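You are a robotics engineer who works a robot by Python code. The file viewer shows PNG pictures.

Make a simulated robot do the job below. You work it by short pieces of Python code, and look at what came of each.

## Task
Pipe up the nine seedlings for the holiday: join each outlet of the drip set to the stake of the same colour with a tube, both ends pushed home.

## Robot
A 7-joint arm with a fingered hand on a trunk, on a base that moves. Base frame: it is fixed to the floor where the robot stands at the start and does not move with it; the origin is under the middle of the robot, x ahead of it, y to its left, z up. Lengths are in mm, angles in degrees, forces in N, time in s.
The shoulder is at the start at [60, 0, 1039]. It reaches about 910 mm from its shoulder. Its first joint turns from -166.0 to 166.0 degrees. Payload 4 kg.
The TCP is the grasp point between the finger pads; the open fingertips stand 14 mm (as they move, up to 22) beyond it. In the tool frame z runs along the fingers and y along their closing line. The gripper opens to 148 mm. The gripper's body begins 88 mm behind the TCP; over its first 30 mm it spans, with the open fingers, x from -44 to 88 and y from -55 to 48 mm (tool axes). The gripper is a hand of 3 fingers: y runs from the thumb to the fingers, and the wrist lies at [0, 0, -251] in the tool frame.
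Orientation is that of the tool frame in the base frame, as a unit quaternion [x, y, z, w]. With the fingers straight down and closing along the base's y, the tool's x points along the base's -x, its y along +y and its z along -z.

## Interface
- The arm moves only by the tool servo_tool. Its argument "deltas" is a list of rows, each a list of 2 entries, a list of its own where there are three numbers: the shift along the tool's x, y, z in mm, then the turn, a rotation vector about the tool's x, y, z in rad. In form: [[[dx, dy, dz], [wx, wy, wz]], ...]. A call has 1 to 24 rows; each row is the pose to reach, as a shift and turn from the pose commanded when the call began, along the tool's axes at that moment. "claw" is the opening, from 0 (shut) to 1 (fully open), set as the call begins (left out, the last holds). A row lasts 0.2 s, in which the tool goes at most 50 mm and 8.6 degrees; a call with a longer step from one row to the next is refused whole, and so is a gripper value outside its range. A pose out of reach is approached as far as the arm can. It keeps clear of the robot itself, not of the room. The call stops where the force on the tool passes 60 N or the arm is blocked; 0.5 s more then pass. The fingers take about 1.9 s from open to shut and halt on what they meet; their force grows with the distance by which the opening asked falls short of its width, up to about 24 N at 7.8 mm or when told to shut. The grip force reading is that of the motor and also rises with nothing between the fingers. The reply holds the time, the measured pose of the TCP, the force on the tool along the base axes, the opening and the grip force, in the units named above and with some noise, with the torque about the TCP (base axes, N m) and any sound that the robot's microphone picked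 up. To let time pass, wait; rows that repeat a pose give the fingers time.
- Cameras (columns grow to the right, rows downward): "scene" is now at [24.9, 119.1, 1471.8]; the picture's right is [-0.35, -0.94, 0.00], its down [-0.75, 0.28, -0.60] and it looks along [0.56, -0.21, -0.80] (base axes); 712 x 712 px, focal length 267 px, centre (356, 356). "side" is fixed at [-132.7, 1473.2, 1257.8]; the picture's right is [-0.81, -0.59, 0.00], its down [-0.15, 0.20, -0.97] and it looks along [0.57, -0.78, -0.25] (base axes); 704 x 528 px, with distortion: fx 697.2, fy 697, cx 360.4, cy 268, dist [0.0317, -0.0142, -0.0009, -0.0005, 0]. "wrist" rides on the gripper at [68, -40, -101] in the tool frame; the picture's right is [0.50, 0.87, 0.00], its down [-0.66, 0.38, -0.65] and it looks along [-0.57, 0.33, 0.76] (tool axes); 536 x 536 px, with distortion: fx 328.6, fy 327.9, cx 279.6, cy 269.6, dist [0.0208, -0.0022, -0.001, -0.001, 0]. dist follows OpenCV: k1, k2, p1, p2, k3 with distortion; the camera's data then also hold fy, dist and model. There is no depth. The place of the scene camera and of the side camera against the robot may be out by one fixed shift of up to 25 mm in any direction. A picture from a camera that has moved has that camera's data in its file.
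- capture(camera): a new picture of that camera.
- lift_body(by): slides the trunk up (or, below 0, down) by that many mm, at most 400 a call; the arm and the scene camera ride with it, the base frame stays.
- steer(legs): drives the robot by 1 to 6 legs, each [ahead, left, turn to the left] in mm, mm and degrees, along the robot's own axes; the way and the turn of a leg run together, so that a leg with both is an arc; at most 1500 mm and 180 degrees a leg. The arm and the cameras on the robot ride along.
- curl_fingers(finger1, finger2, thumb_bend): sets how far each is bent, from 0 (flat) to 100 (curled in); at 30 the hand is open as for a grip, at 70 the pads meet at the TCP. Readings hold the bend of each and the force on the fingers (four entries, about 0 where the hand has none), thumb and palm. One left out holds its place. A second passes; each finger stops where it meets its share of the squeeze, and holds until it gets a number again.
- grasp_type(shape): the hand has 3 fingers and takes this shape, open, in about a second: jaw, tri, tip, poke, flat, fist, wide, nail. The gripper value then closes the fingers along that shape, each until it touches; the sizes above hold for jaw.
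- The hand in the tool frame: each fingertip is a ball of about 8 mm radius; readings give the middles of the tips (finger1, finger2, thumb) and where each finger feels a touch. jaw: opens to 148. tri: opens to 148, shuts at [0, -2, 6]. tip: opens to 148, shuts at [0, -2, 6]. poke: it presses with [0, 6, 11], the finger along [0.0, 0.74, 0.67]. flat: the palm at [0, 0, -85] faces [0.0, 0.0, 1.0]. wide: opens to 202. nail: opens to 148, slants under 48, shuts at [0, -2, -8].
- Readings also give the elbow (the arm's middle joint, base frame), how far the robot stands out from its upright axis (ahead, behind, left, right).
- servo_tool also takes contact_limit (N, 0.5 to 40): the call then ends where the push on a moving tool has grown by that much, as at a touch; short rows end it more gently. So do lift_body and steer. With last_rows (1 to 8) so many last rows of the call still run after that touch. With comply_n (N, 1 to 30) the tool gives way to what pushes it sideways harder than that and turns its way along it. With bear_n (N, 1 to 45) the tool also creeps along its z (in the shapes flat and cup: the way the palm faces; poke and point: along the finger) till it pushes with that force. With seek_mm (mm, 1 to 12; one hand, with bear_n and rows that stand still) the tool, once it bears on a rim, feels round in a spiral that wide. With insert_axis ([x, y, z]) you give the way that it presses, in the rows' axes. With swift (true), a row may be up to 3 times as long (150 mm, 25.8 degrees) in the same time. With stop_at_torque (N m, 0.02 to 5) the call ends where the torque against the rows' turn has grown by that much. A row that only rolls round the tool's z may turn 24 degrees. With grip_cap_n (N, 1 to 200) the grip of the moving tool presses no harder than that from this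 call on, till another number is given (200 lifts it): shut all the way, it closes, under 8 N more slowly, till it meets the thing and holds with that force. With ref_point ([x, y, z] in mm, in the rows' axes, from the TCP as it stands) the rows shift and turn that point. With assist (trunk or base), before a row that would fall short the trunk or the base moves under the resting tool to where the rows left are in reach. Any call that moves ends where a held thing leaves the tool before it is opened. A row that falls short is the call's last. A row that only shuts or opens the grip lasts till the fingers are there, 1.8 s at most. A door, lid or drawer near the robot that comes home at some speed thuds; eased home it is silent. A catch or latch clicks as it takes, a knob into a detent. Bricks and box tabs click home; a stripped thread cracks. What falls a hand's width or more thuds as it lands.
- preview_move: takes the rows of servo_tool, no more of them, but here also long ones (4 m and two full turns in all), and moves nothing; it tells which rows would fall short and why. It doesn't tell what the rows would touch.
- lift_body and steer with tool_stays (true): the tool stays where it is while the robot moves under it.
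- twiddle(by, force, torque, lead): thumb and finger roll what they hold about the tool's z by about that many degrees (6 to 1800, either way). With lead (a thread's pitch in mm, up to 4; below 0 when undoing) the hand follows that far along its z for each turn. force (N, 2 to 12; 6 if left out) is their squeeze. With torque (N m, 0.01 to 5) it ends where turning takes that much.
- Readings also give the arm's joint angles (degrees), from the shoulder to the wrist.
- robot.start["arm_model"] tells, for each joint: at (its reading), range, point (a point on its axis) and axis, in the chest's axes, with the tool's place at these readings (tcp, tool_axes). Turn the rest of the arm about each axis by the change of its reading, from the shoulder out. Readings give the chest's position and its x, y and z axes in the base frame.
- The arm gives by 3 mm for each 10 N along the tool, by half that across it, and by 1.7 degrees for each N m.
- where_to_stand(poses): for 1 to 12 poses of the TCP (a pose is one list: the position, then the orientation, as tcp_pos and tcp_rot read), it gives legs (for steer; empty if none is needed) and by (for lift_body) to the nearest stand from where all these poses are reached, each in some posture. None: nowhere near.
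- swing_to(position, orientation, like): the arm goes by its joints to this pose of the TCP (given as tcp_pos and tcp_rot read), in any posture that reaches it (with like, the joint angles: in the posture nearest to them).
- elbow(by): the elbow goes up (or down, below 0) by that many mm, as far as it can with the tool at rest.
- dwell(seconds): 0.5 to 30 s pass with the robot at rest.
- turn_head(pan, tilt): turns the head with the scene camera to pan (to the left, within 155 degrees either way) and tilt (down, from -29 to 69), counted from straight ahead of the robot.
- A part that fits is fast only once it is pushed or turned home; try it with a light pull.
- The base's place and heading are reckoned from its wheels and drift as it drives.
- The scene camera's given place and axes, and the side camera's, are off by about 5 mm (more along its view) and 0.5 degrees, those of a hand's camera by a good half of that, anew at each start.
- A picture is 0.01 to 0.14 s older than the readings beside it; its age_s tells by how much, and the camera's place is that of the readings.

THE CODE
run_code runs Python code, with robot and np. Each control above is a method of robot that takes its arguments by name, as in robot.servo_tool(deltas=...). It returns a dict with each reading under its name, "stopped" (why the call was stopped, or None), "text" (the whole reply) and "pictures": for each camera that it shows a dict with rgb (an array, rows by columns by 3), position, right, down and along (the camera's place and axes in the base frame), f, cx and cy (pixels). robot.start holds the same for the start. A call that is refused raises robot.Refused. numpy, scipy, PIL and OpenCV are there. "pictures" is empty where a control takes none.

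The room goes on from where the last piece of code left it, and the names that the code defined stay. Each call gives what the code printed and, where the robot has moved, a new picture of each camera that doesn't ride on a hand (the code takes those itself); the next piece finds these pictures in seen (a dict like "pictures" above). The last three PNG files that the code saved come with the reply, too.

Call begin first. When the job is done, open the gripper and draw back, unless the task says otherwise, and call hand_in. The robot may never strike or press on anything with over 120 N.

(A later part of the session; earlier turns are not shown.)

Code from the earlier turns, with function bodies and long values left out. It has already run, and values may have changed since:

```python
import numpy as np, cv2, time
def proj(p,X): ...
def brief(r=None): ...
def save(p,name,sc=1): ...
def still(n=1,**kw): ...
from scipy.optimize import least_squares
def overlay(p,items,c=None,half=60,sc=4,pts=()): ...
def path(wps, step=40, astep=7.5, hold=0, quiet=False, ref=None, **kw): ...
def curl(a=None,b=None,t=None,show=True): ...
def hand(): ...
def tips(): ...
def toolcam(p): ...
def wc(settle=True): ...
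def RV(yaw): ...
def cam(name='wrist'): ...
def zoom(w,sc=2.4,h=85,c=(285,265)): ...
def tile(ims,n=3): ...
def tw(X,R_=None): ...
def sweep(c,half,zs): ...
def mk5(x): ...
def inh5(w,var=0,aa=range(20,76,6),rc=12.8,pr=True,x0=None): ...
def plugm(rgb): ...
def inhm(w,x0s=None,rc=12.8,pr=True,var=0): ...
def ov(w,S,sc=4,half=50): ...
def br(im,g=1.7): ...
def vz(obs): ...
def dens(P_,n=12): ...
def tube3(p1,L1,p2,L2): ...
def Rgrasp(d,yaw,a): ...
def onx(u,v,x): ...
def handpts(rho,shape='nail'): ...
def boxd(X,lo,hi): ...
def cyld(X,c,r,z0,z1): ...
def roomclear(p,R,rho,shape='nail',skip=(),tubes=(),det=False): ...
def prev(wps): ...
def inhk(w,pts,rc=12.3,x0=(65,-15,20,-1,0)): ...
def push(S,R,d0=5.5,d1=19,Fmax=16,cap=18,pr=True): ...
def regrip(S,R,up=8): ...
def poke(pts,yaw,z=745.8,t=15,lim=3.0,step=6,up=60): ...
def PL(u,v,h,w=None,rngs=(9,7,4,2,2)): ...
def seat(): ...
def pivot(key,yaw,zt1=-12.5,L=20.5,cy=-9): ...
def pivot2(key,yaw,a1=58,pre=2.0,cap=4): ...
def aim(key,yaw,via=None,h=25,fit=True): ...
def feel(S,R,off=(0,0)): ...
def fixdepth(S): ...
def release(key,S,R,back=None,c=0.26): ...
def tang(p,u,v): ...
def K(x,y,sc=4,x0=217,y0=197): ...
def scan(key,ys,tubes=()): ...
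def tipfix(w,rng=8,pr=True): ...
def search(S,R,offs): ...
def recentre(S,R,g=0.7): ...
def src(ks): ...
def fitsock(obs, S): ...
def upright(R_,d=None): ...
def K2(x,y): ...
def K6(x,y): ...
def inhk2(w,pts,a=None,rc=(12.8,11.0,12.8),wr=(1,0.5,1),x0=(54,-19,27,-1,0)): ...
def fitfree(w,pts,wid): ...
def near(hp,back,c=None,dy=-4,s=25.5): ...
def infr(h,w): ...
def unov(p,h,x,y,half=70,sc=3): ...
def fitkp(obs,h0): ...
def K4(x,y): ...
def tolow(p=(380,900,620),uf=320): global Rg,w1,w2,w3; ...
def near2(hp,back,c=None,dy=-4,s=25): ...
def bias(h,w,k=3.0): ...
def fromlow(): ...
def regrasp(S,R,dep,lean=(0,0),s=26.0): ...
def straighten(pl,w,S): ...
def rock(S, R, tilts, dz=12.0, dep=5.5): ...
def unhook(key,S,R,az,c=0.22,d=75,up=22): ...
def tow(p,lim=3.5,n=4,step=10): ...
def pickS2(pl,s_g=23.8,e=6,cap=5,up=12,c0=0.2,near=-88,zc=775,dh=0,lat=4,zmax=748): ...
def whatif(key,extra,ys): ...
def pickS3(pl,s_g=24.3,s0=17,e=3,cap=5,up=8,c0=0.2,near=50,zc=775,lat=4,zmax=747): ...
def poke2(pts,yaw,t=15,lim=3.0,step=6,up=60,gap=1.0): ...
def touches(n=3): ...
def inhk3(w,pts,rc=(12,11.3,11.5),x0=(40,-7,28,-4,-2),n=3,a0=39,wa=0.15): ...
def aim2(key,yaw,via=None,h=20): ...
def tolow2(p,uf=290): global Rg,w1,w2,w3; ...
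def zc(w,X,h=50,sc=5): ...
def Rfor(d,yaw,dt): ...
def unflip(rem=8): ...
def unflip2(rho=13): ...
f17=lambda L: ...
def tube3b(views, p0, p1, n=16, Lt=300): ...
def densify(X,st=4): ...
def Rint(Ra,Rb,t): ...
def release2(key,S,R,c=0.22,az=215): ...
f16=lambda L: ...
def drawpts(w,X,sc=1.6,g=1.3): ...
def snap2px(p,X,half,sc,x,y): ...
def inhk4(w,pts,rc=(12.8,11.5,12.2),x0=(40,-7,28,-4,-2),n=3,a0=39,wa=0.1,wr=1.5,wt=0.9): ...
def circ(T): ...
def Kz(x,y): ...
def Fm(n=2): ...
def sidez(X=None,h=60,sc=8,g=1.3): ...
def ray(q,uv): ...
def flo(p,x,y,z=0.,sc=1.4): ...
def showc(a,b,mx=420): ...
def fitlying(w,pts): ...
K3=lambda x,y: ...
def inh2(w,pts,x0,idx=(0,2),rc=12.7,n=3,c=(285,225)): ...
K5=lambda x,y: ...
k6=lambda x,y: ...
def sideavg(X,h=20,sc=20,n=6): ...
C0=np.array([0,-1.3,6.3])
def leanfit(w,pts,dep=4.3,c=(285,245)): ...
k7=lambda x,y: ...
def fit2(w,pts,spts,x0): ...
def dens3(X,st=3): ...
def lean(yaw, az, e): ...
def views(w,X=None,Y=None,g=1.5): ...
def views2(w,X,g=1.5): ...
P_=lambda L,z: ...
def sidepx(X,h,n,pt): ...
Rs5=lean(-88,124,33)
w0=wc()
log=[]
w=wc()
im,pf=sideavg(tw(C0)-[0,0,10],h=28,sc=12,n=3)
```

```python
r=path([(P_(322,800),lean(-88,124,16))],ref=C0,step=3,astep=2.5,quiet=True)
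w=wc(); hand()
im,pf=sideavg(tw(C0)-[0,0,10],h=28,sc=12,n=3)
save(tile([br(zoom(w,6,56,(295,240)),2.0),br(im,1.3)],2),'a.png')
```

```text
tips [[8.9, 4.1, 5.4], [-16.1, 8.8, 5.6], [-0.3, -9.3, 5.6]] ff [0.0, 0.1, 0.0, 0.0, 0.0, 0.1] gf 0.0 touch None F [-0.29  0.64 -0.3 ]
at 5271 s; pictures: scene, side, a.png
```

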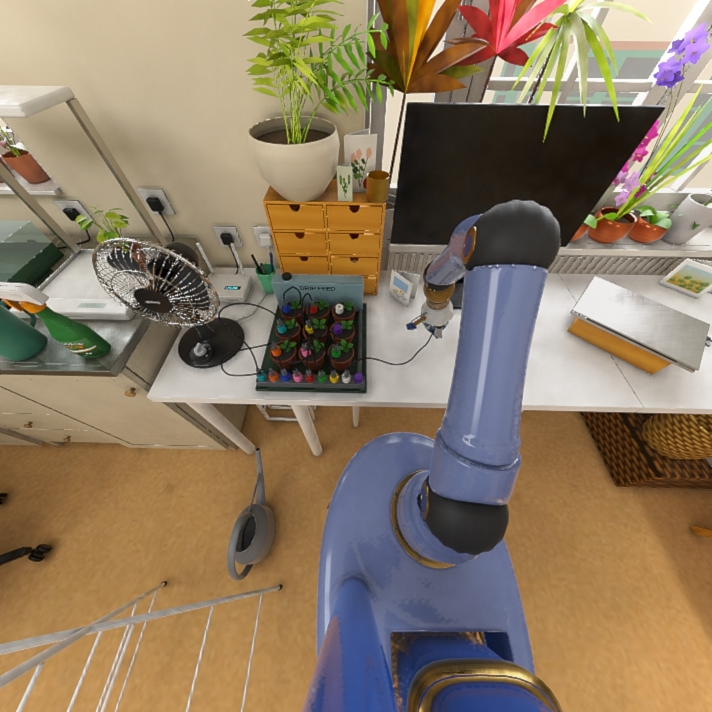

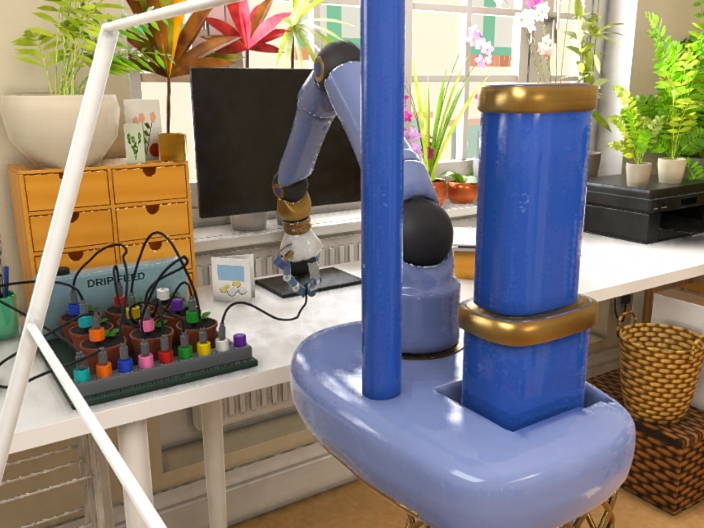

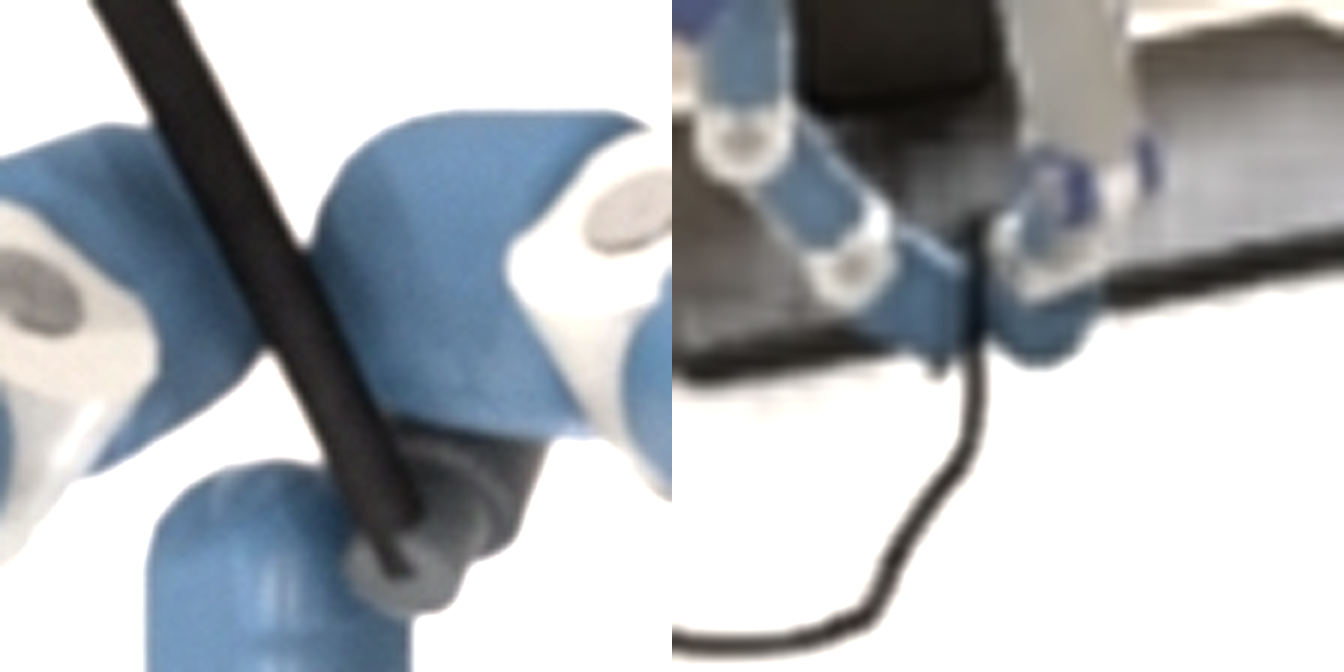

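```python
r=path([(P_(322,796),RV(-88))],ref=C0,step=3,astep=2.5,quiet=True)
w=wc(); hand()
def look2(w,dz=10):
    im,pf=sideavg(tw(C0)-[0,0,dz],h=28,sc=12,n=3)
    save(tile([br(zoom(w,6,56,(295,240)),1.7),br(im,1.3)],2),'a.png'); return pf
pf=look2(w); print([pf(tw(t)).round() for t in tips()])
```

```text
tips [[8.9, 4.1, 5.4], [-16.1, 8.8, 5.6], [-0.3, -9.3, 5.6]] ff [0.1, 0.1, 0.0, 0.0, 0.2, 0.0] gf 0.0 touch None F [-0.14 -0.17 -1.  ]
[array([291., 300.]), array([392., 273.]), array([371., 309.])]
at 5273 s; pictures: scene, side, a.png
```

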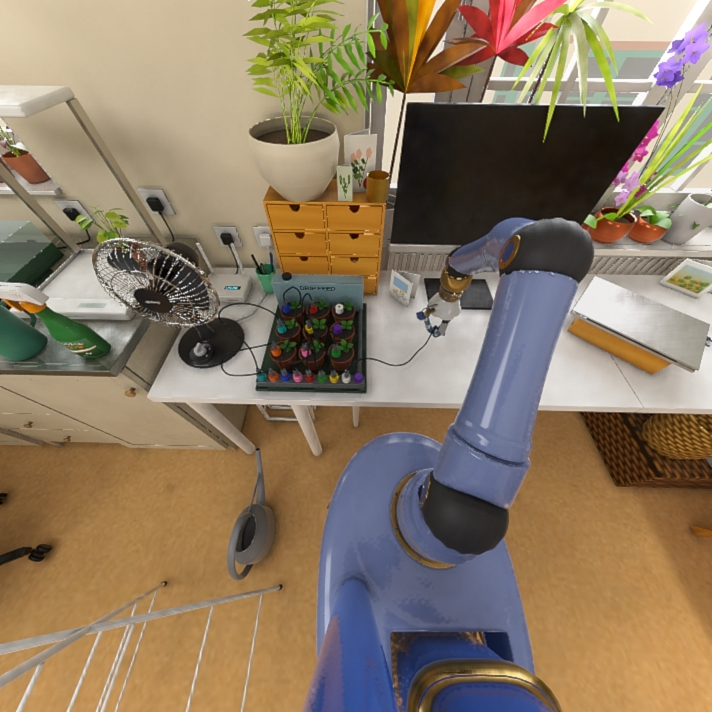

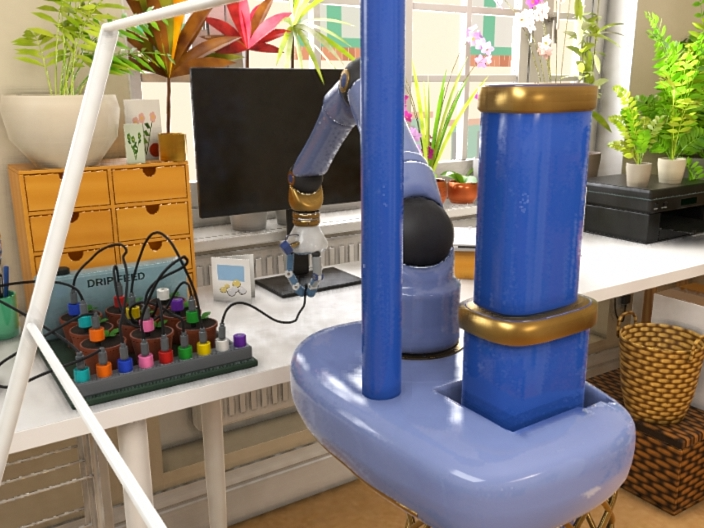

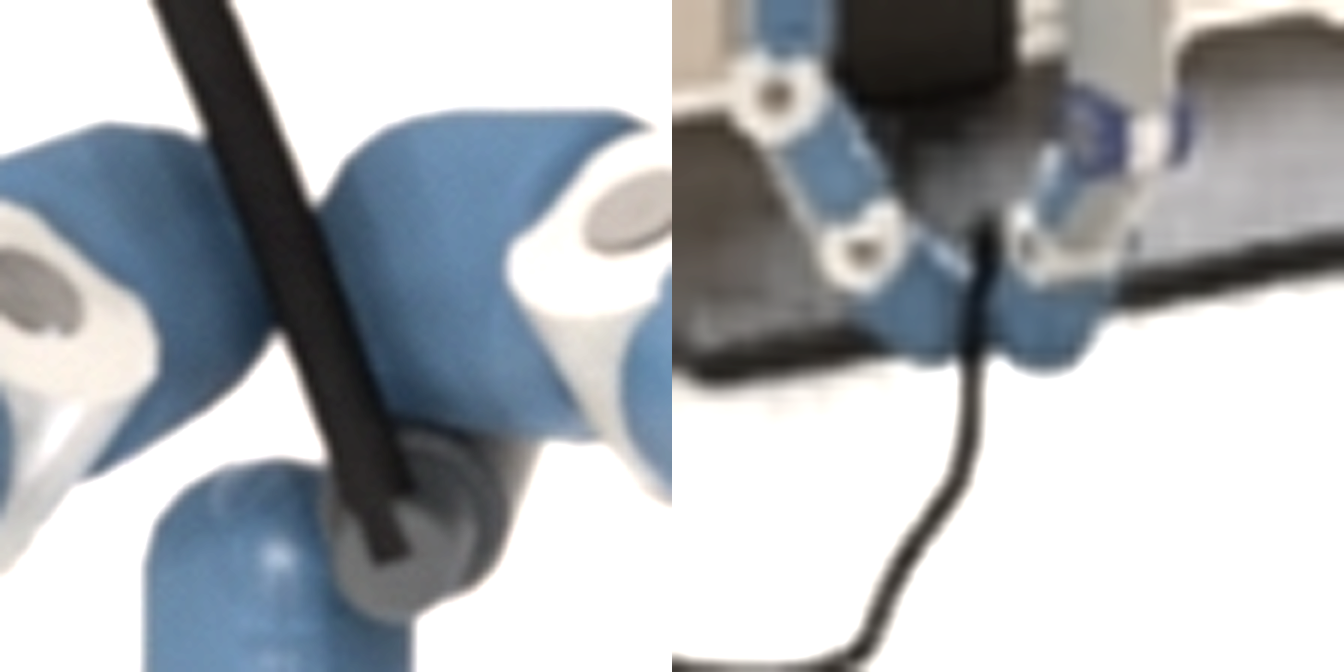

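```python
k8=lambda x,y:np.array([239,184])+(np.array([x,y])+.5)/6-.5
def fit3(w,pts,idx,x0,rc=12.8):
    q=toolcam(w); T=tips()[list(idx)]
    def mk_(x): v=np.r_[x[3:],1.]; return x[:3],v/np.linalg.norm(v)
    def f_(x):
        t_,d_=mk_(x); X=T-t_
        return np.r_[np.concatenate([proj(q,t_-s_*d_)-np.array(uv) for s_,uv in pts]),np.linalg.norm(X-np.outer(X@d_,d_),axis=1)-rc]
    so=least_squares(f_,np.array(x0,float)); t_,d_=mk_(so.x); X=tips()-t_
    print('tip',t_,'top',t_-38.6*d_,'d',d_,'tilt',np.degrees(np.arccos(d_[2])).round(1),'res',so.fun.round(1),'s',(-X@d_).round(1),'r',np.linalg.norm(X-np.outer(X@d_,d_),axis=1).round(1))
    return t_,d_
t_,d_=fit3(w,[(38.6,k8(396,556)),(32.3,k8(420,513)),(10.8,k8(468,410))],(0,1),[-10,18,22,-.4,.4])
im0=br(overlay(toolcam(w),[[t_,d_]],c=(295,240),half=56,sc=6),1.7)
curl(b=62.5); w=wc(); hand()
im,pf=sideavg(tw(C0)-[0,0,10],h=28,sc=12,n=3)
save(tile([im0,br(zoom(w,6,56,(295,240)),1.7),br(im,1.3)],3),'a.png')
```

```text
tip [-5.87 22.72 27.67] top [-0.78  8.37 -7.81] d [-0.13  0.37  0.92] tilt 23.2 res [ 0.3 -0.5 -0.7  0.4 -0.1 -0.1  1.4  1.5] s [29.3 24.1 32.9] r [14.2 14.3 21.4]
  tips [[8.9, 4.1, 5.4], [-18.6, 11.3, 6.7], [-0.3, -9.3, 5.6]] ff [0.1, 0.1, 0.1, 0.0, 0.1, 0.0] gf 0.2 touch None F [ 0.74 -0.65 -0.1 ]
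  tips [[8.9, 4.1, 5.4], [-18.6, 11.3, 6.7], [-0.3, -9.3, 5.6]] ff [0.1, 0.0, 0.1, 0.0, 0.0, 0.1] gf 0.7 touch None F [ 0.36 -0.06  0.7 ]
at 5275 s; pictures: scene, side
```

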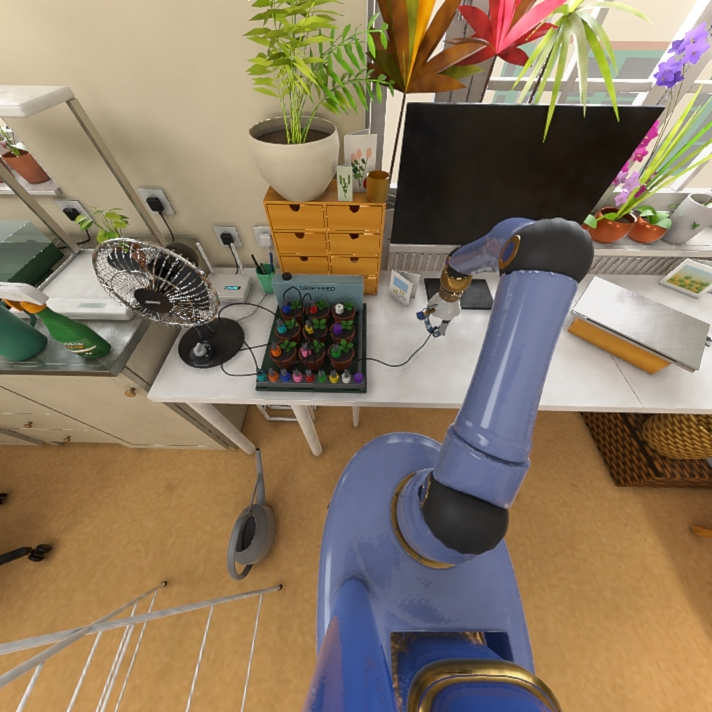

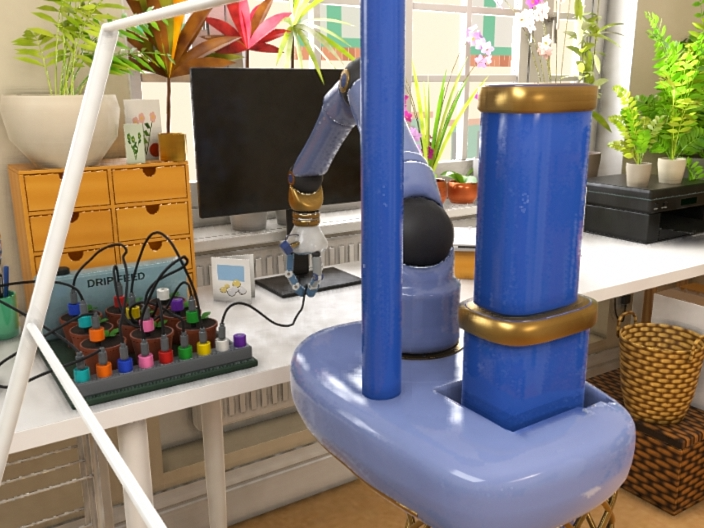

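```python
save(tile([br(zoom(w,6,56,(295,240)),1.7),br(im,1.3)],2),'a.png'); save(im0,'b.png')
```

```text
at 5275 s; pictures: a.png, b.png
```

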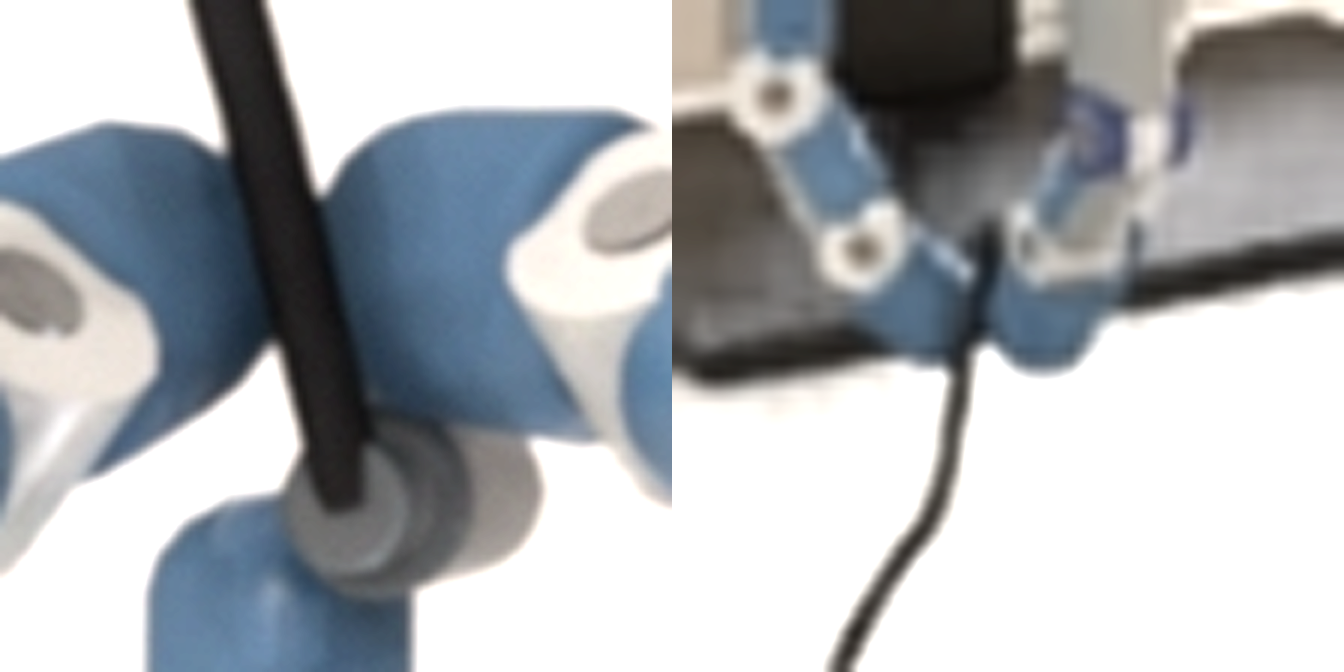

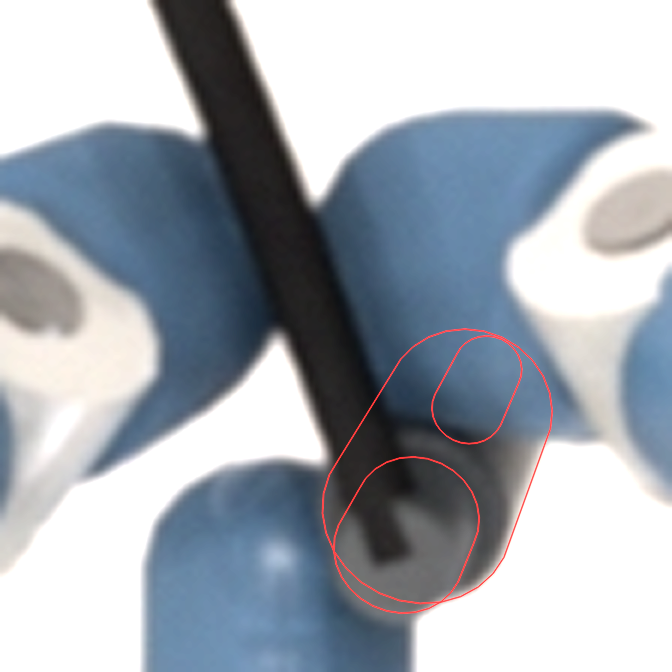

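```python
t_,d_=fit3(w,[(38.6,k8(345,510)),(32.3,k8(385,503)),(10.8,k8(472,488))],(0,),[-10,18,22,-.4,.4])
r=path([(P_(305,790),RV(-62))],ref=C0,step=3,astep=3,quiet=True)
w=wc(); hand(); pf=look2(w)
```

```text
tip [-0.44 18.22  4.85] top [ 12.23  -4.23 -23.88] d [-0.33  0.58  0.74] tilt 41.9 res [ 0.4 -0.1 -0.6  0.1  0.1 -0.1  0.2] s [10.9 -3.3 15.5] r [13.  19.2 22.8]
  tips [[8.9, 4.1, 5.4], [-18.6, 11.3, 6.7], [-0.3, -9.3, 5.6]] ff [0.0, 0.0, 0.0, 0.1, 0.0, 0.0] gf 0.1 touch None F [ 0.26  1.33 -0.4 ]
at 5277 s; pictures: scene, side, a.png
```

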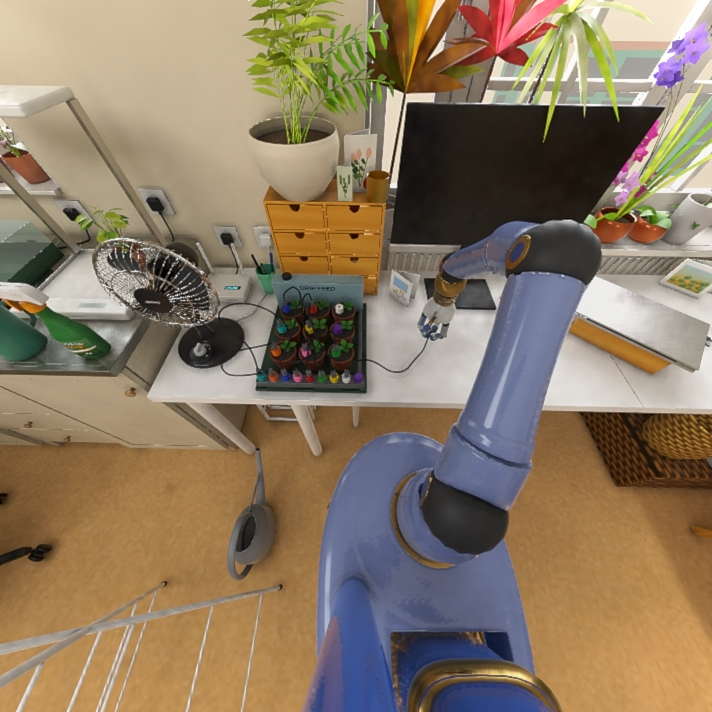

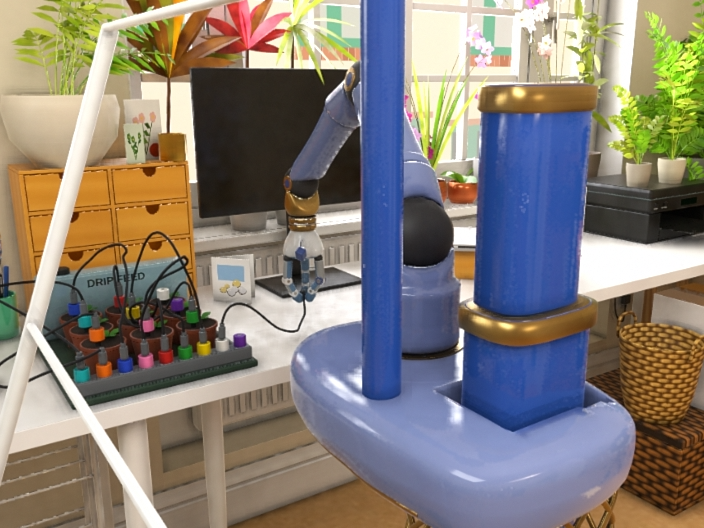

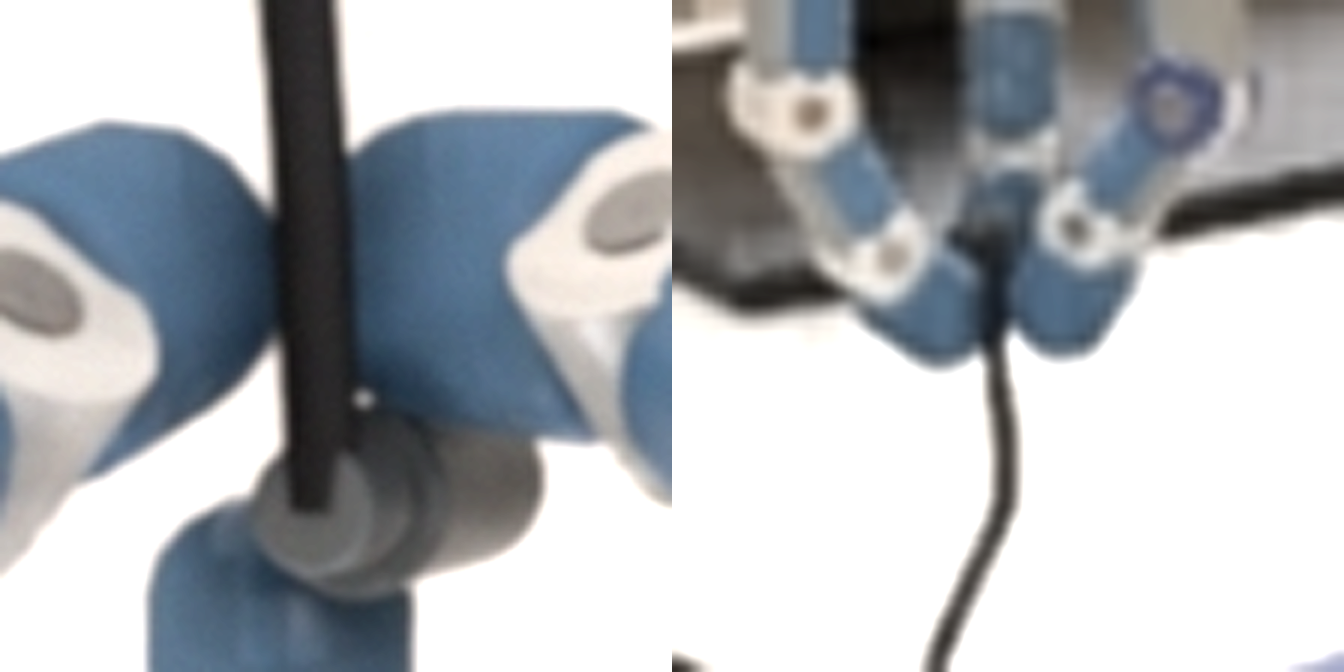

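```python
curl(b=60.5); w=wc(); hand(); pf=look2(w)
```

```text
tips [[8.9, 4.1, 5.4], [-23.6, 11.9, 6.0], [-0.3, -9.3, 5.6]] ff [0.0, 0.0, 0.1, 0.0, 0.0, 0.1] gf 0.0 touch None F [-0.55 -0.48  0.2 ]
  tips [[8.9, 4.1, 5.4], [-23.6, 11.9, 6.0], [-0.3, -9.3, 5.6]] ff [0.0, 0.0, 0.0, 0.0, 0.0, 0.0] gf 0.1 touch None F [ 0.04 -0.09 -0.2 ]
at 5279 s; pictures: scene, side, a.png
```

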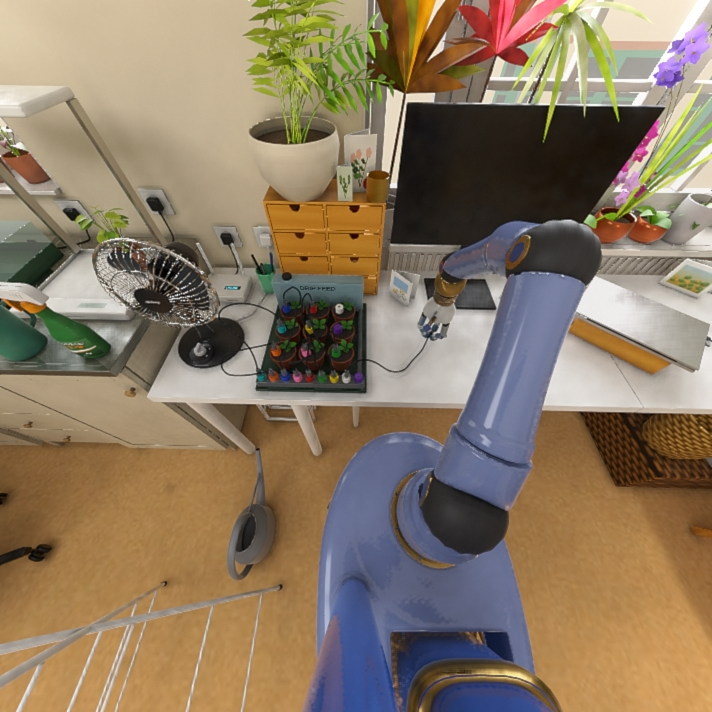

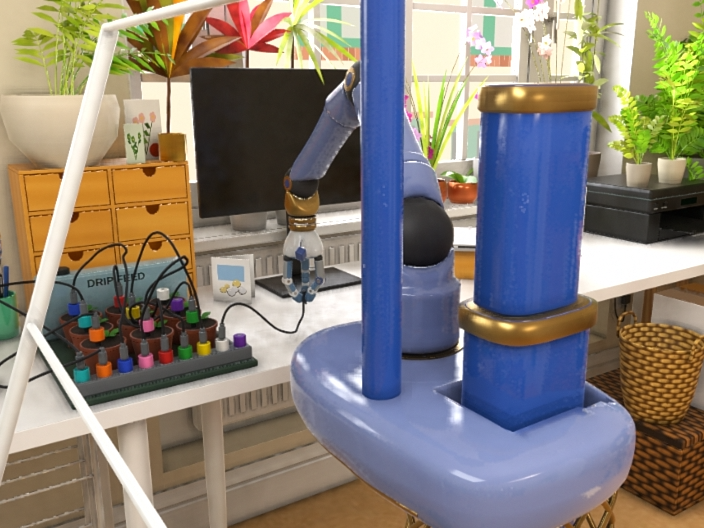

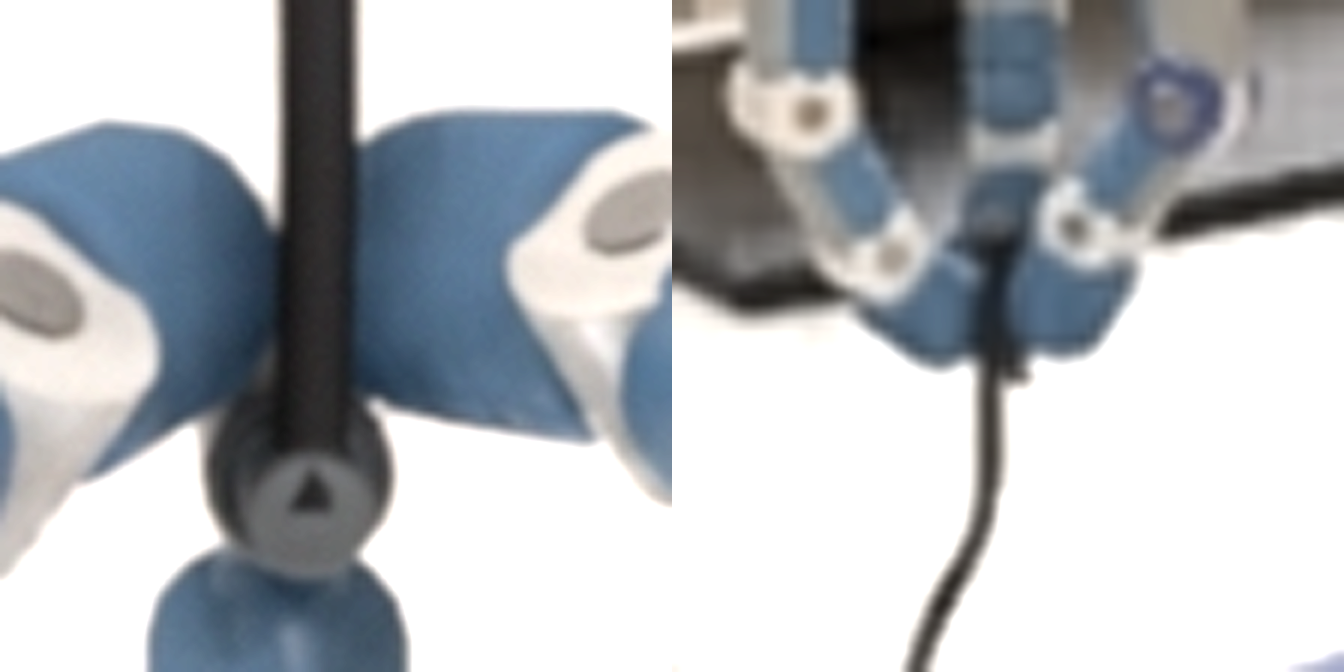

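```python
t_,d_=fit3(w,[(38.6,k8(308,513)),(32.3,k8(300,470))],(0,2),[-10,8,28,-.3,.2],rc=14.2)
curl(b=65); w0=wc(); hand()
still(6,claw=0,grip_cap_n=4); w=wc(); hand()
im,pf=sideavg(tw(C0)-[0,0,10],h=28,sc=10,n=3)
save(tile([br(zoom(w0,5,56,(295,240)),1.7),br(zoom(w,5,56,(295,240)),1.7),br(im,1.3)],3),'a.png')
```

```text
tip [-12.32   5.77  33.18] top [-3.37  3.35 -4.3 ] d [-0.23  0.06  0.97] tilt 13.9 res [ 0.  0. -0.  0. -0.  0.] s [32.  23.4 30.5] r [14.2 18.9 14.2]
  tips [[9.8, 4.8, 6.3], [-13.5, 8.4, 4.5], [0.1, -11.0, 7.1]] ff [2.3, 2.6, 0.0, 0.0, 0.8, 0.0] gf 2.8 touch [[4.1, 3.8, 5.4], [-8.0, 6.3, 8.2], [-1.3, -3.7, 5.4]] F [ 0.54  0.25 -0.1 ]
  tips [[7.4, 6.5, 5.5], [-16.5, 8.3, 4.7], [-0.2, -9.9, 4.9]] ff [2.5, 2.3, 0.0, 0.1, 0.9, 0.0] gf 2.4 touch [[1.6, 4.7, 4.4], [-11.1, 5.1, 6.0], [-1.7, -3.8, 5.1]] F [ 0.2  -0.68  0.  ]
  tips [[8.7, 5.2, 4.9], [-16.4, 9.3, 5.4], [-0.2, -9.9, 4.9]] ff [2.5, 1.9, 0.0, 0.0, 1.8, 0.1] gf 3.1 touch [[2.0, 3.6, 3.6], [-9.8, 4.8, 6.1], [-1.4, -3.4, 4.9]] F [-0.72 -0.11  0.4 ]
at 5282 s; pictures: scene, side, a.png
```

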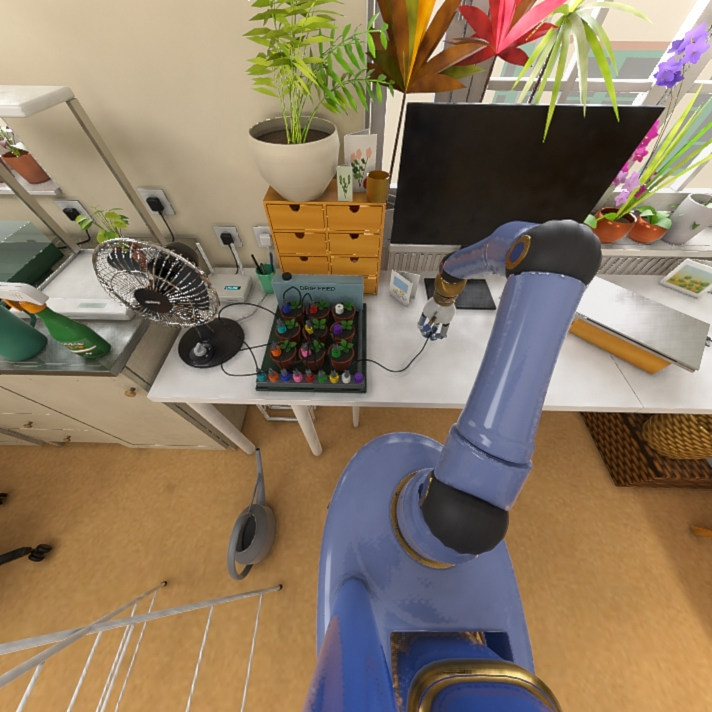

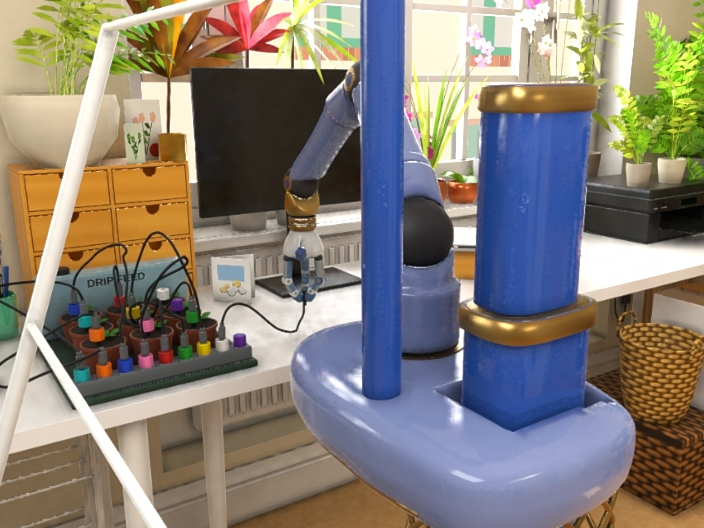

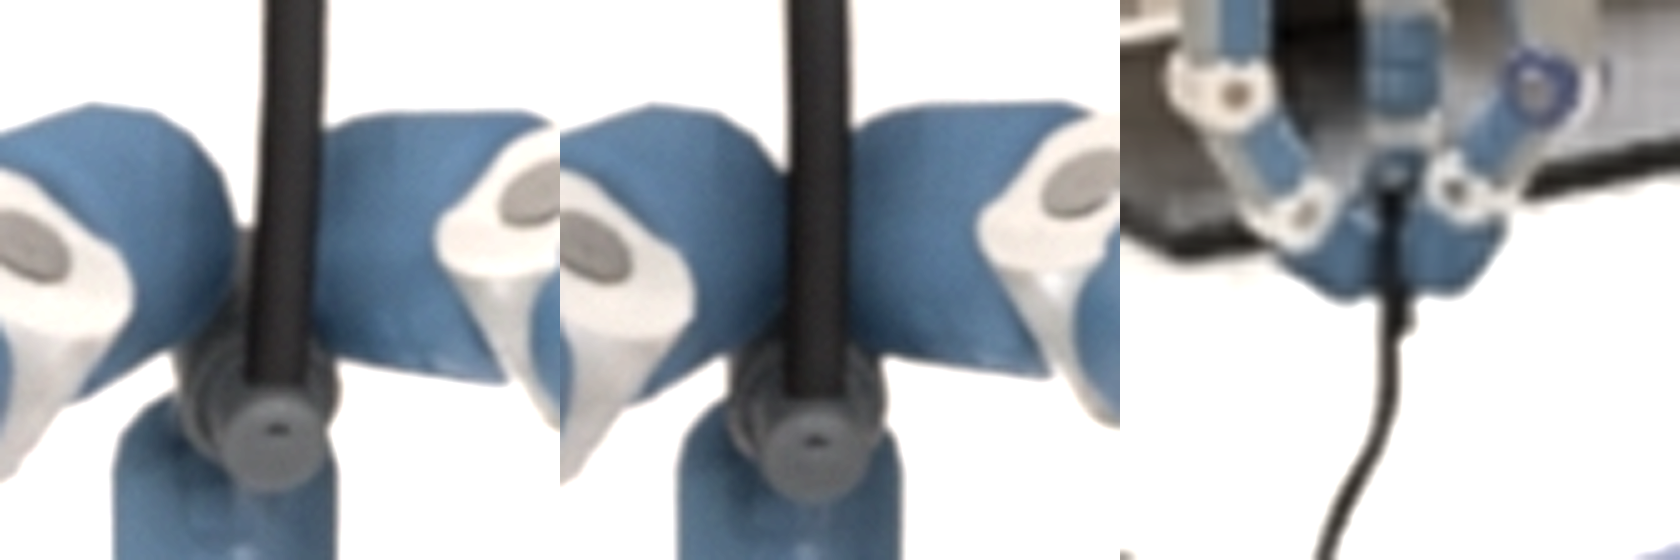

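```python
still(5,claw=0,grip_cap_n=8); hand()
obs=[]
ims=[]
for yaw in (-62,-15):
    r=path([(P_(290,815),RV(yaw))],ref=C0,step=4,astep=4,quiet=True); w=wc(); hand()
    im,pf=sideavg(tw(C0)-[0,0,10],h=24,sc=14,n=6); ims.append(br(im,1.2)); obs.append((w,cam('side'),pf,tips().copy(),tw(C0)-[0,0,10]))
    for t in tips(): cv2.circle(ims[-1],tuple(int(v) for v in pf(tw(t))),52,(255,0,0),1)
    print(pf(tw([-4.5,3,6])),pf(tw([-4.5,3,34])))
save(tile(ims,2),'a.png'); save(tile([br(zoom(o[0],6,56,(295,240)),1.7) for o in obs],2),'b.png')
```

```text
tips [[6.6, 4.7, 4.9], [-16.4, 9.3, 5.4], [-0.1, -7.8, 4.9]] ff [4.1, 3.8, 0.1, 0.0, 3.3, 0.0] gf 5.7 touch [[2.4, 4.1, 4.0], [-9.9, 6.5, 5.9], [-1.7, -3.3, 5.0]] F [-0.43  0.68 -0.3 ]
  tips [[6.6, 4.7, 4.9], [-16.4, 9.3, 5.4], [-0.1, -7.8, 4.9]] ff [4.2, 3.9, 0.0, 0.1, 3.2, 0.0] gf 6.0 touch [[1.9, 4.5, 4.0], [-10.2, 5.6, 6.0], [-1.9, -2.4, 5.2]] F [ 0.68  0.43 -1.2 ]
[339.87 283.34] [345.27 452.53]
  tips [[7.4, 3.5, 5.0], [-16.4, 9.3, 5.4], [-0.1, -7.8, 4.9]] ff [4.6, 4.4, 0.0, 0.1, 3.8, 0.0] gf 6.8 touch [[2.7, 2.9, 4.0], [-11.3, 6.0, 5.1], [-2.0, -2.5, 4.1]] F [-0.36 -0.17 -0.5 ]
[316.59 286.61] [321.65 456.34]
at 5289 s; pictures: scene, side, a.png, b.png
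```

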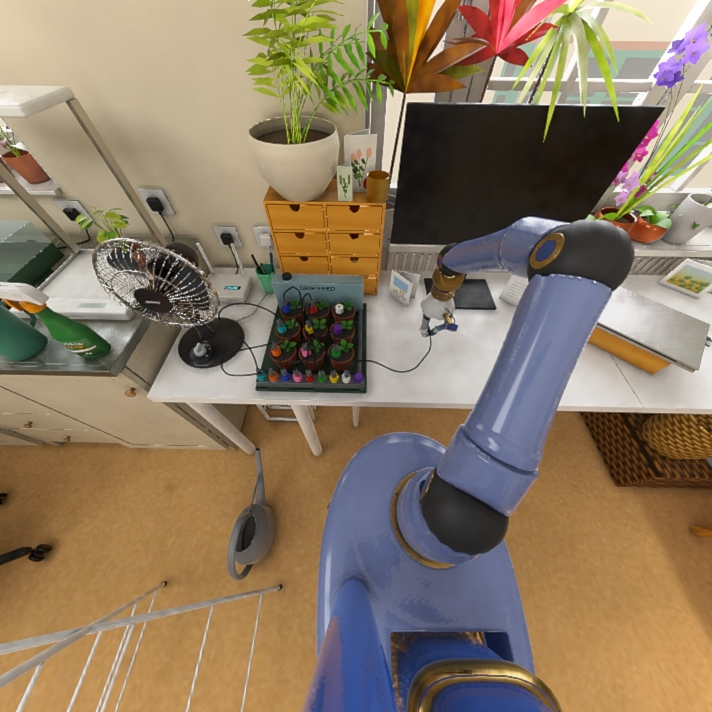

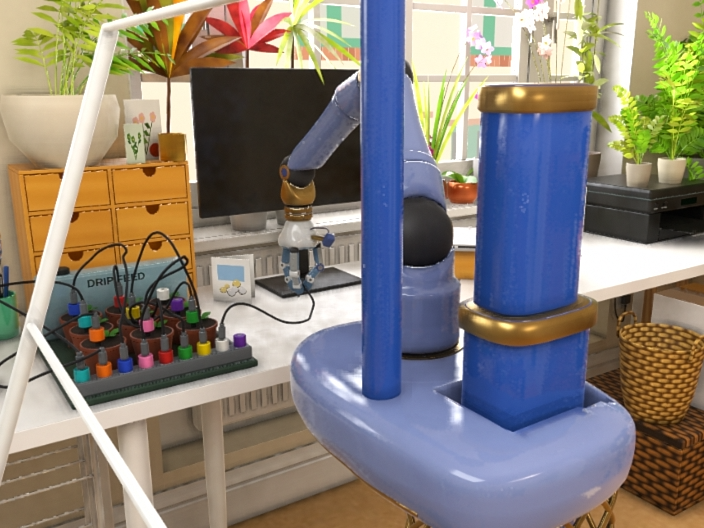

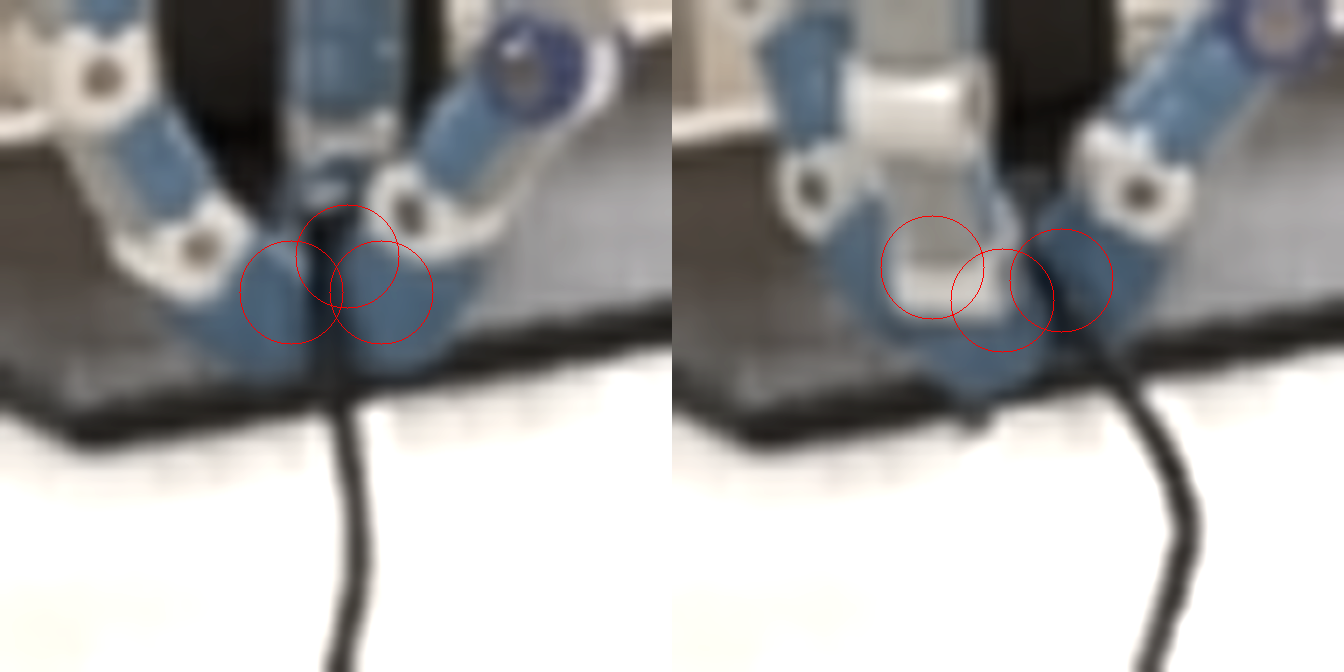

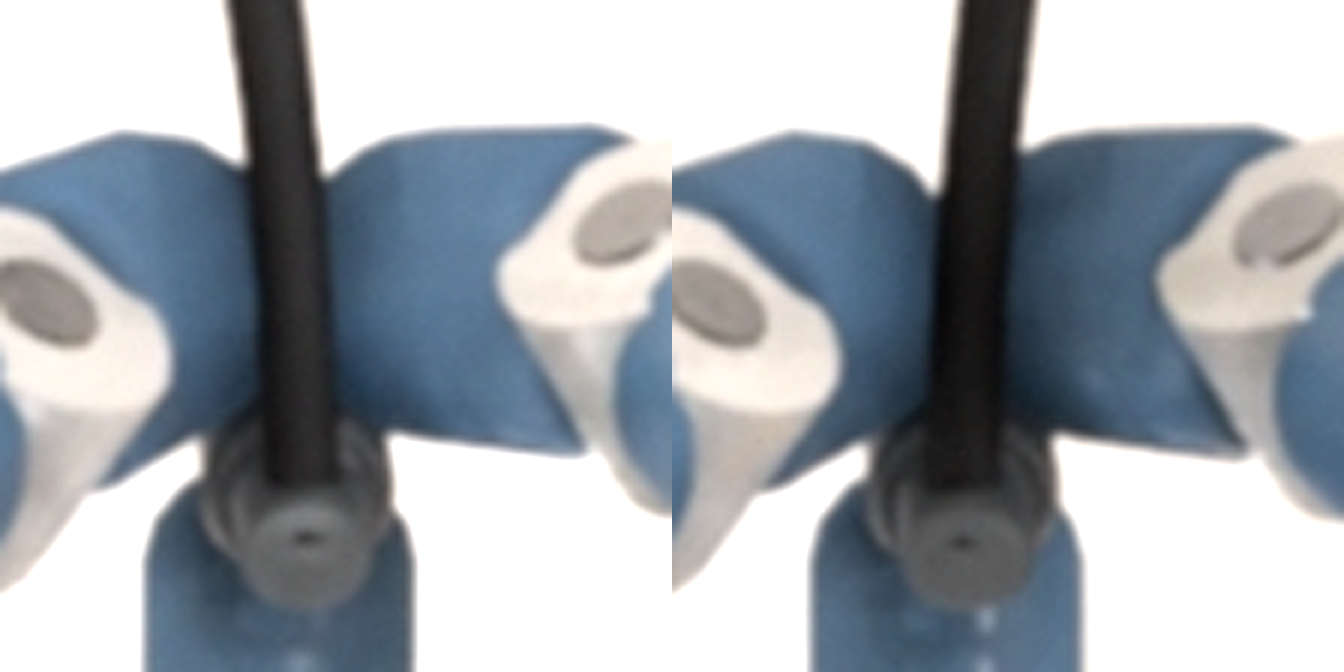

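```python
t_,d_=fit3(w,[(38.6,k8(293,553)),(32.3,k8(290,480))],(0,1,2),[-8,6,28,-.1,.1],rc=12.6)
ims=[];obs=[]
for yaw in (-15,20):
    r=path([(P_(270,790),RV(yaw))],ref=C0,step=4,astep=4,quiet=True); w=wc(); hand()
    im,pf=sideavg(tw(C0)-[0,0,10],h=24,sc=14,n=6); ims.append(br(im,1.1)); obs.append((w,cam('side'),pf,tips().copy(),tw(C0)-[0,0,10]))
    for t in tips(): cv2.circle(ims[-1],tuple(int(v) for v in pf(tw(t))),52,(255,0,0),1)
    for s_ in (0,10.8,38.6): cv2.circle(ims[-1],tuple(int(v) for v in pf(tw(t_-s_*d_))),3,(255,255,0),-1)
    print(pf(tw(t_)))
save(tile(ims,2),'a.png'); save(br(overlay(toolcam(w),[[t_,d_]],c=(295,240),half=56,sc=6),1.7),'b.png')
```

```text
tip [-1.54  0.93 33.6 ] top [-6.69  4.18 -4.52] d [ 0.13 -0.08  0.99] tilt 9.1 res [-0.1 -0.1  0.2  0.1  0.1 -0.2 -0.3] s [27.3 30.5 27.4] r [12.7 12.4 12.3]
  tips [[7.4, 3.5, 5.0], [-16.4, 9.3, 5.4], [-0.1, -7.8, 4.9]] ff [4.7, 4.4, 0.1, 0.0, 3.8, 0.1] gf 5.8 touch [[1.9, 2.8, 4.8], [-10.6, 6.3, 6.2], [-2.4, -3.0, 3.8]] F [-0.1   1.17 -0.4 ]
[337.77 455.99]
  tips [[7.4, 3.5, 5.0], [-16.4, 9.3, 5.4], [-0.1, -7.8, 4.9]] ff [4.5, 4.5, 0.0, 0.1, 4.1, 0.0] gf 6.0 touch [[2.0, 3.6, 5.0], [-11.3, 6.6, 6.2], [-2.5, -3.2, 3.6]] F [ 0.35 -0.28 -1.1 ]
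[334.5  460.47]
at 5295 s; pictures: scene, side, a.png, b.png
```

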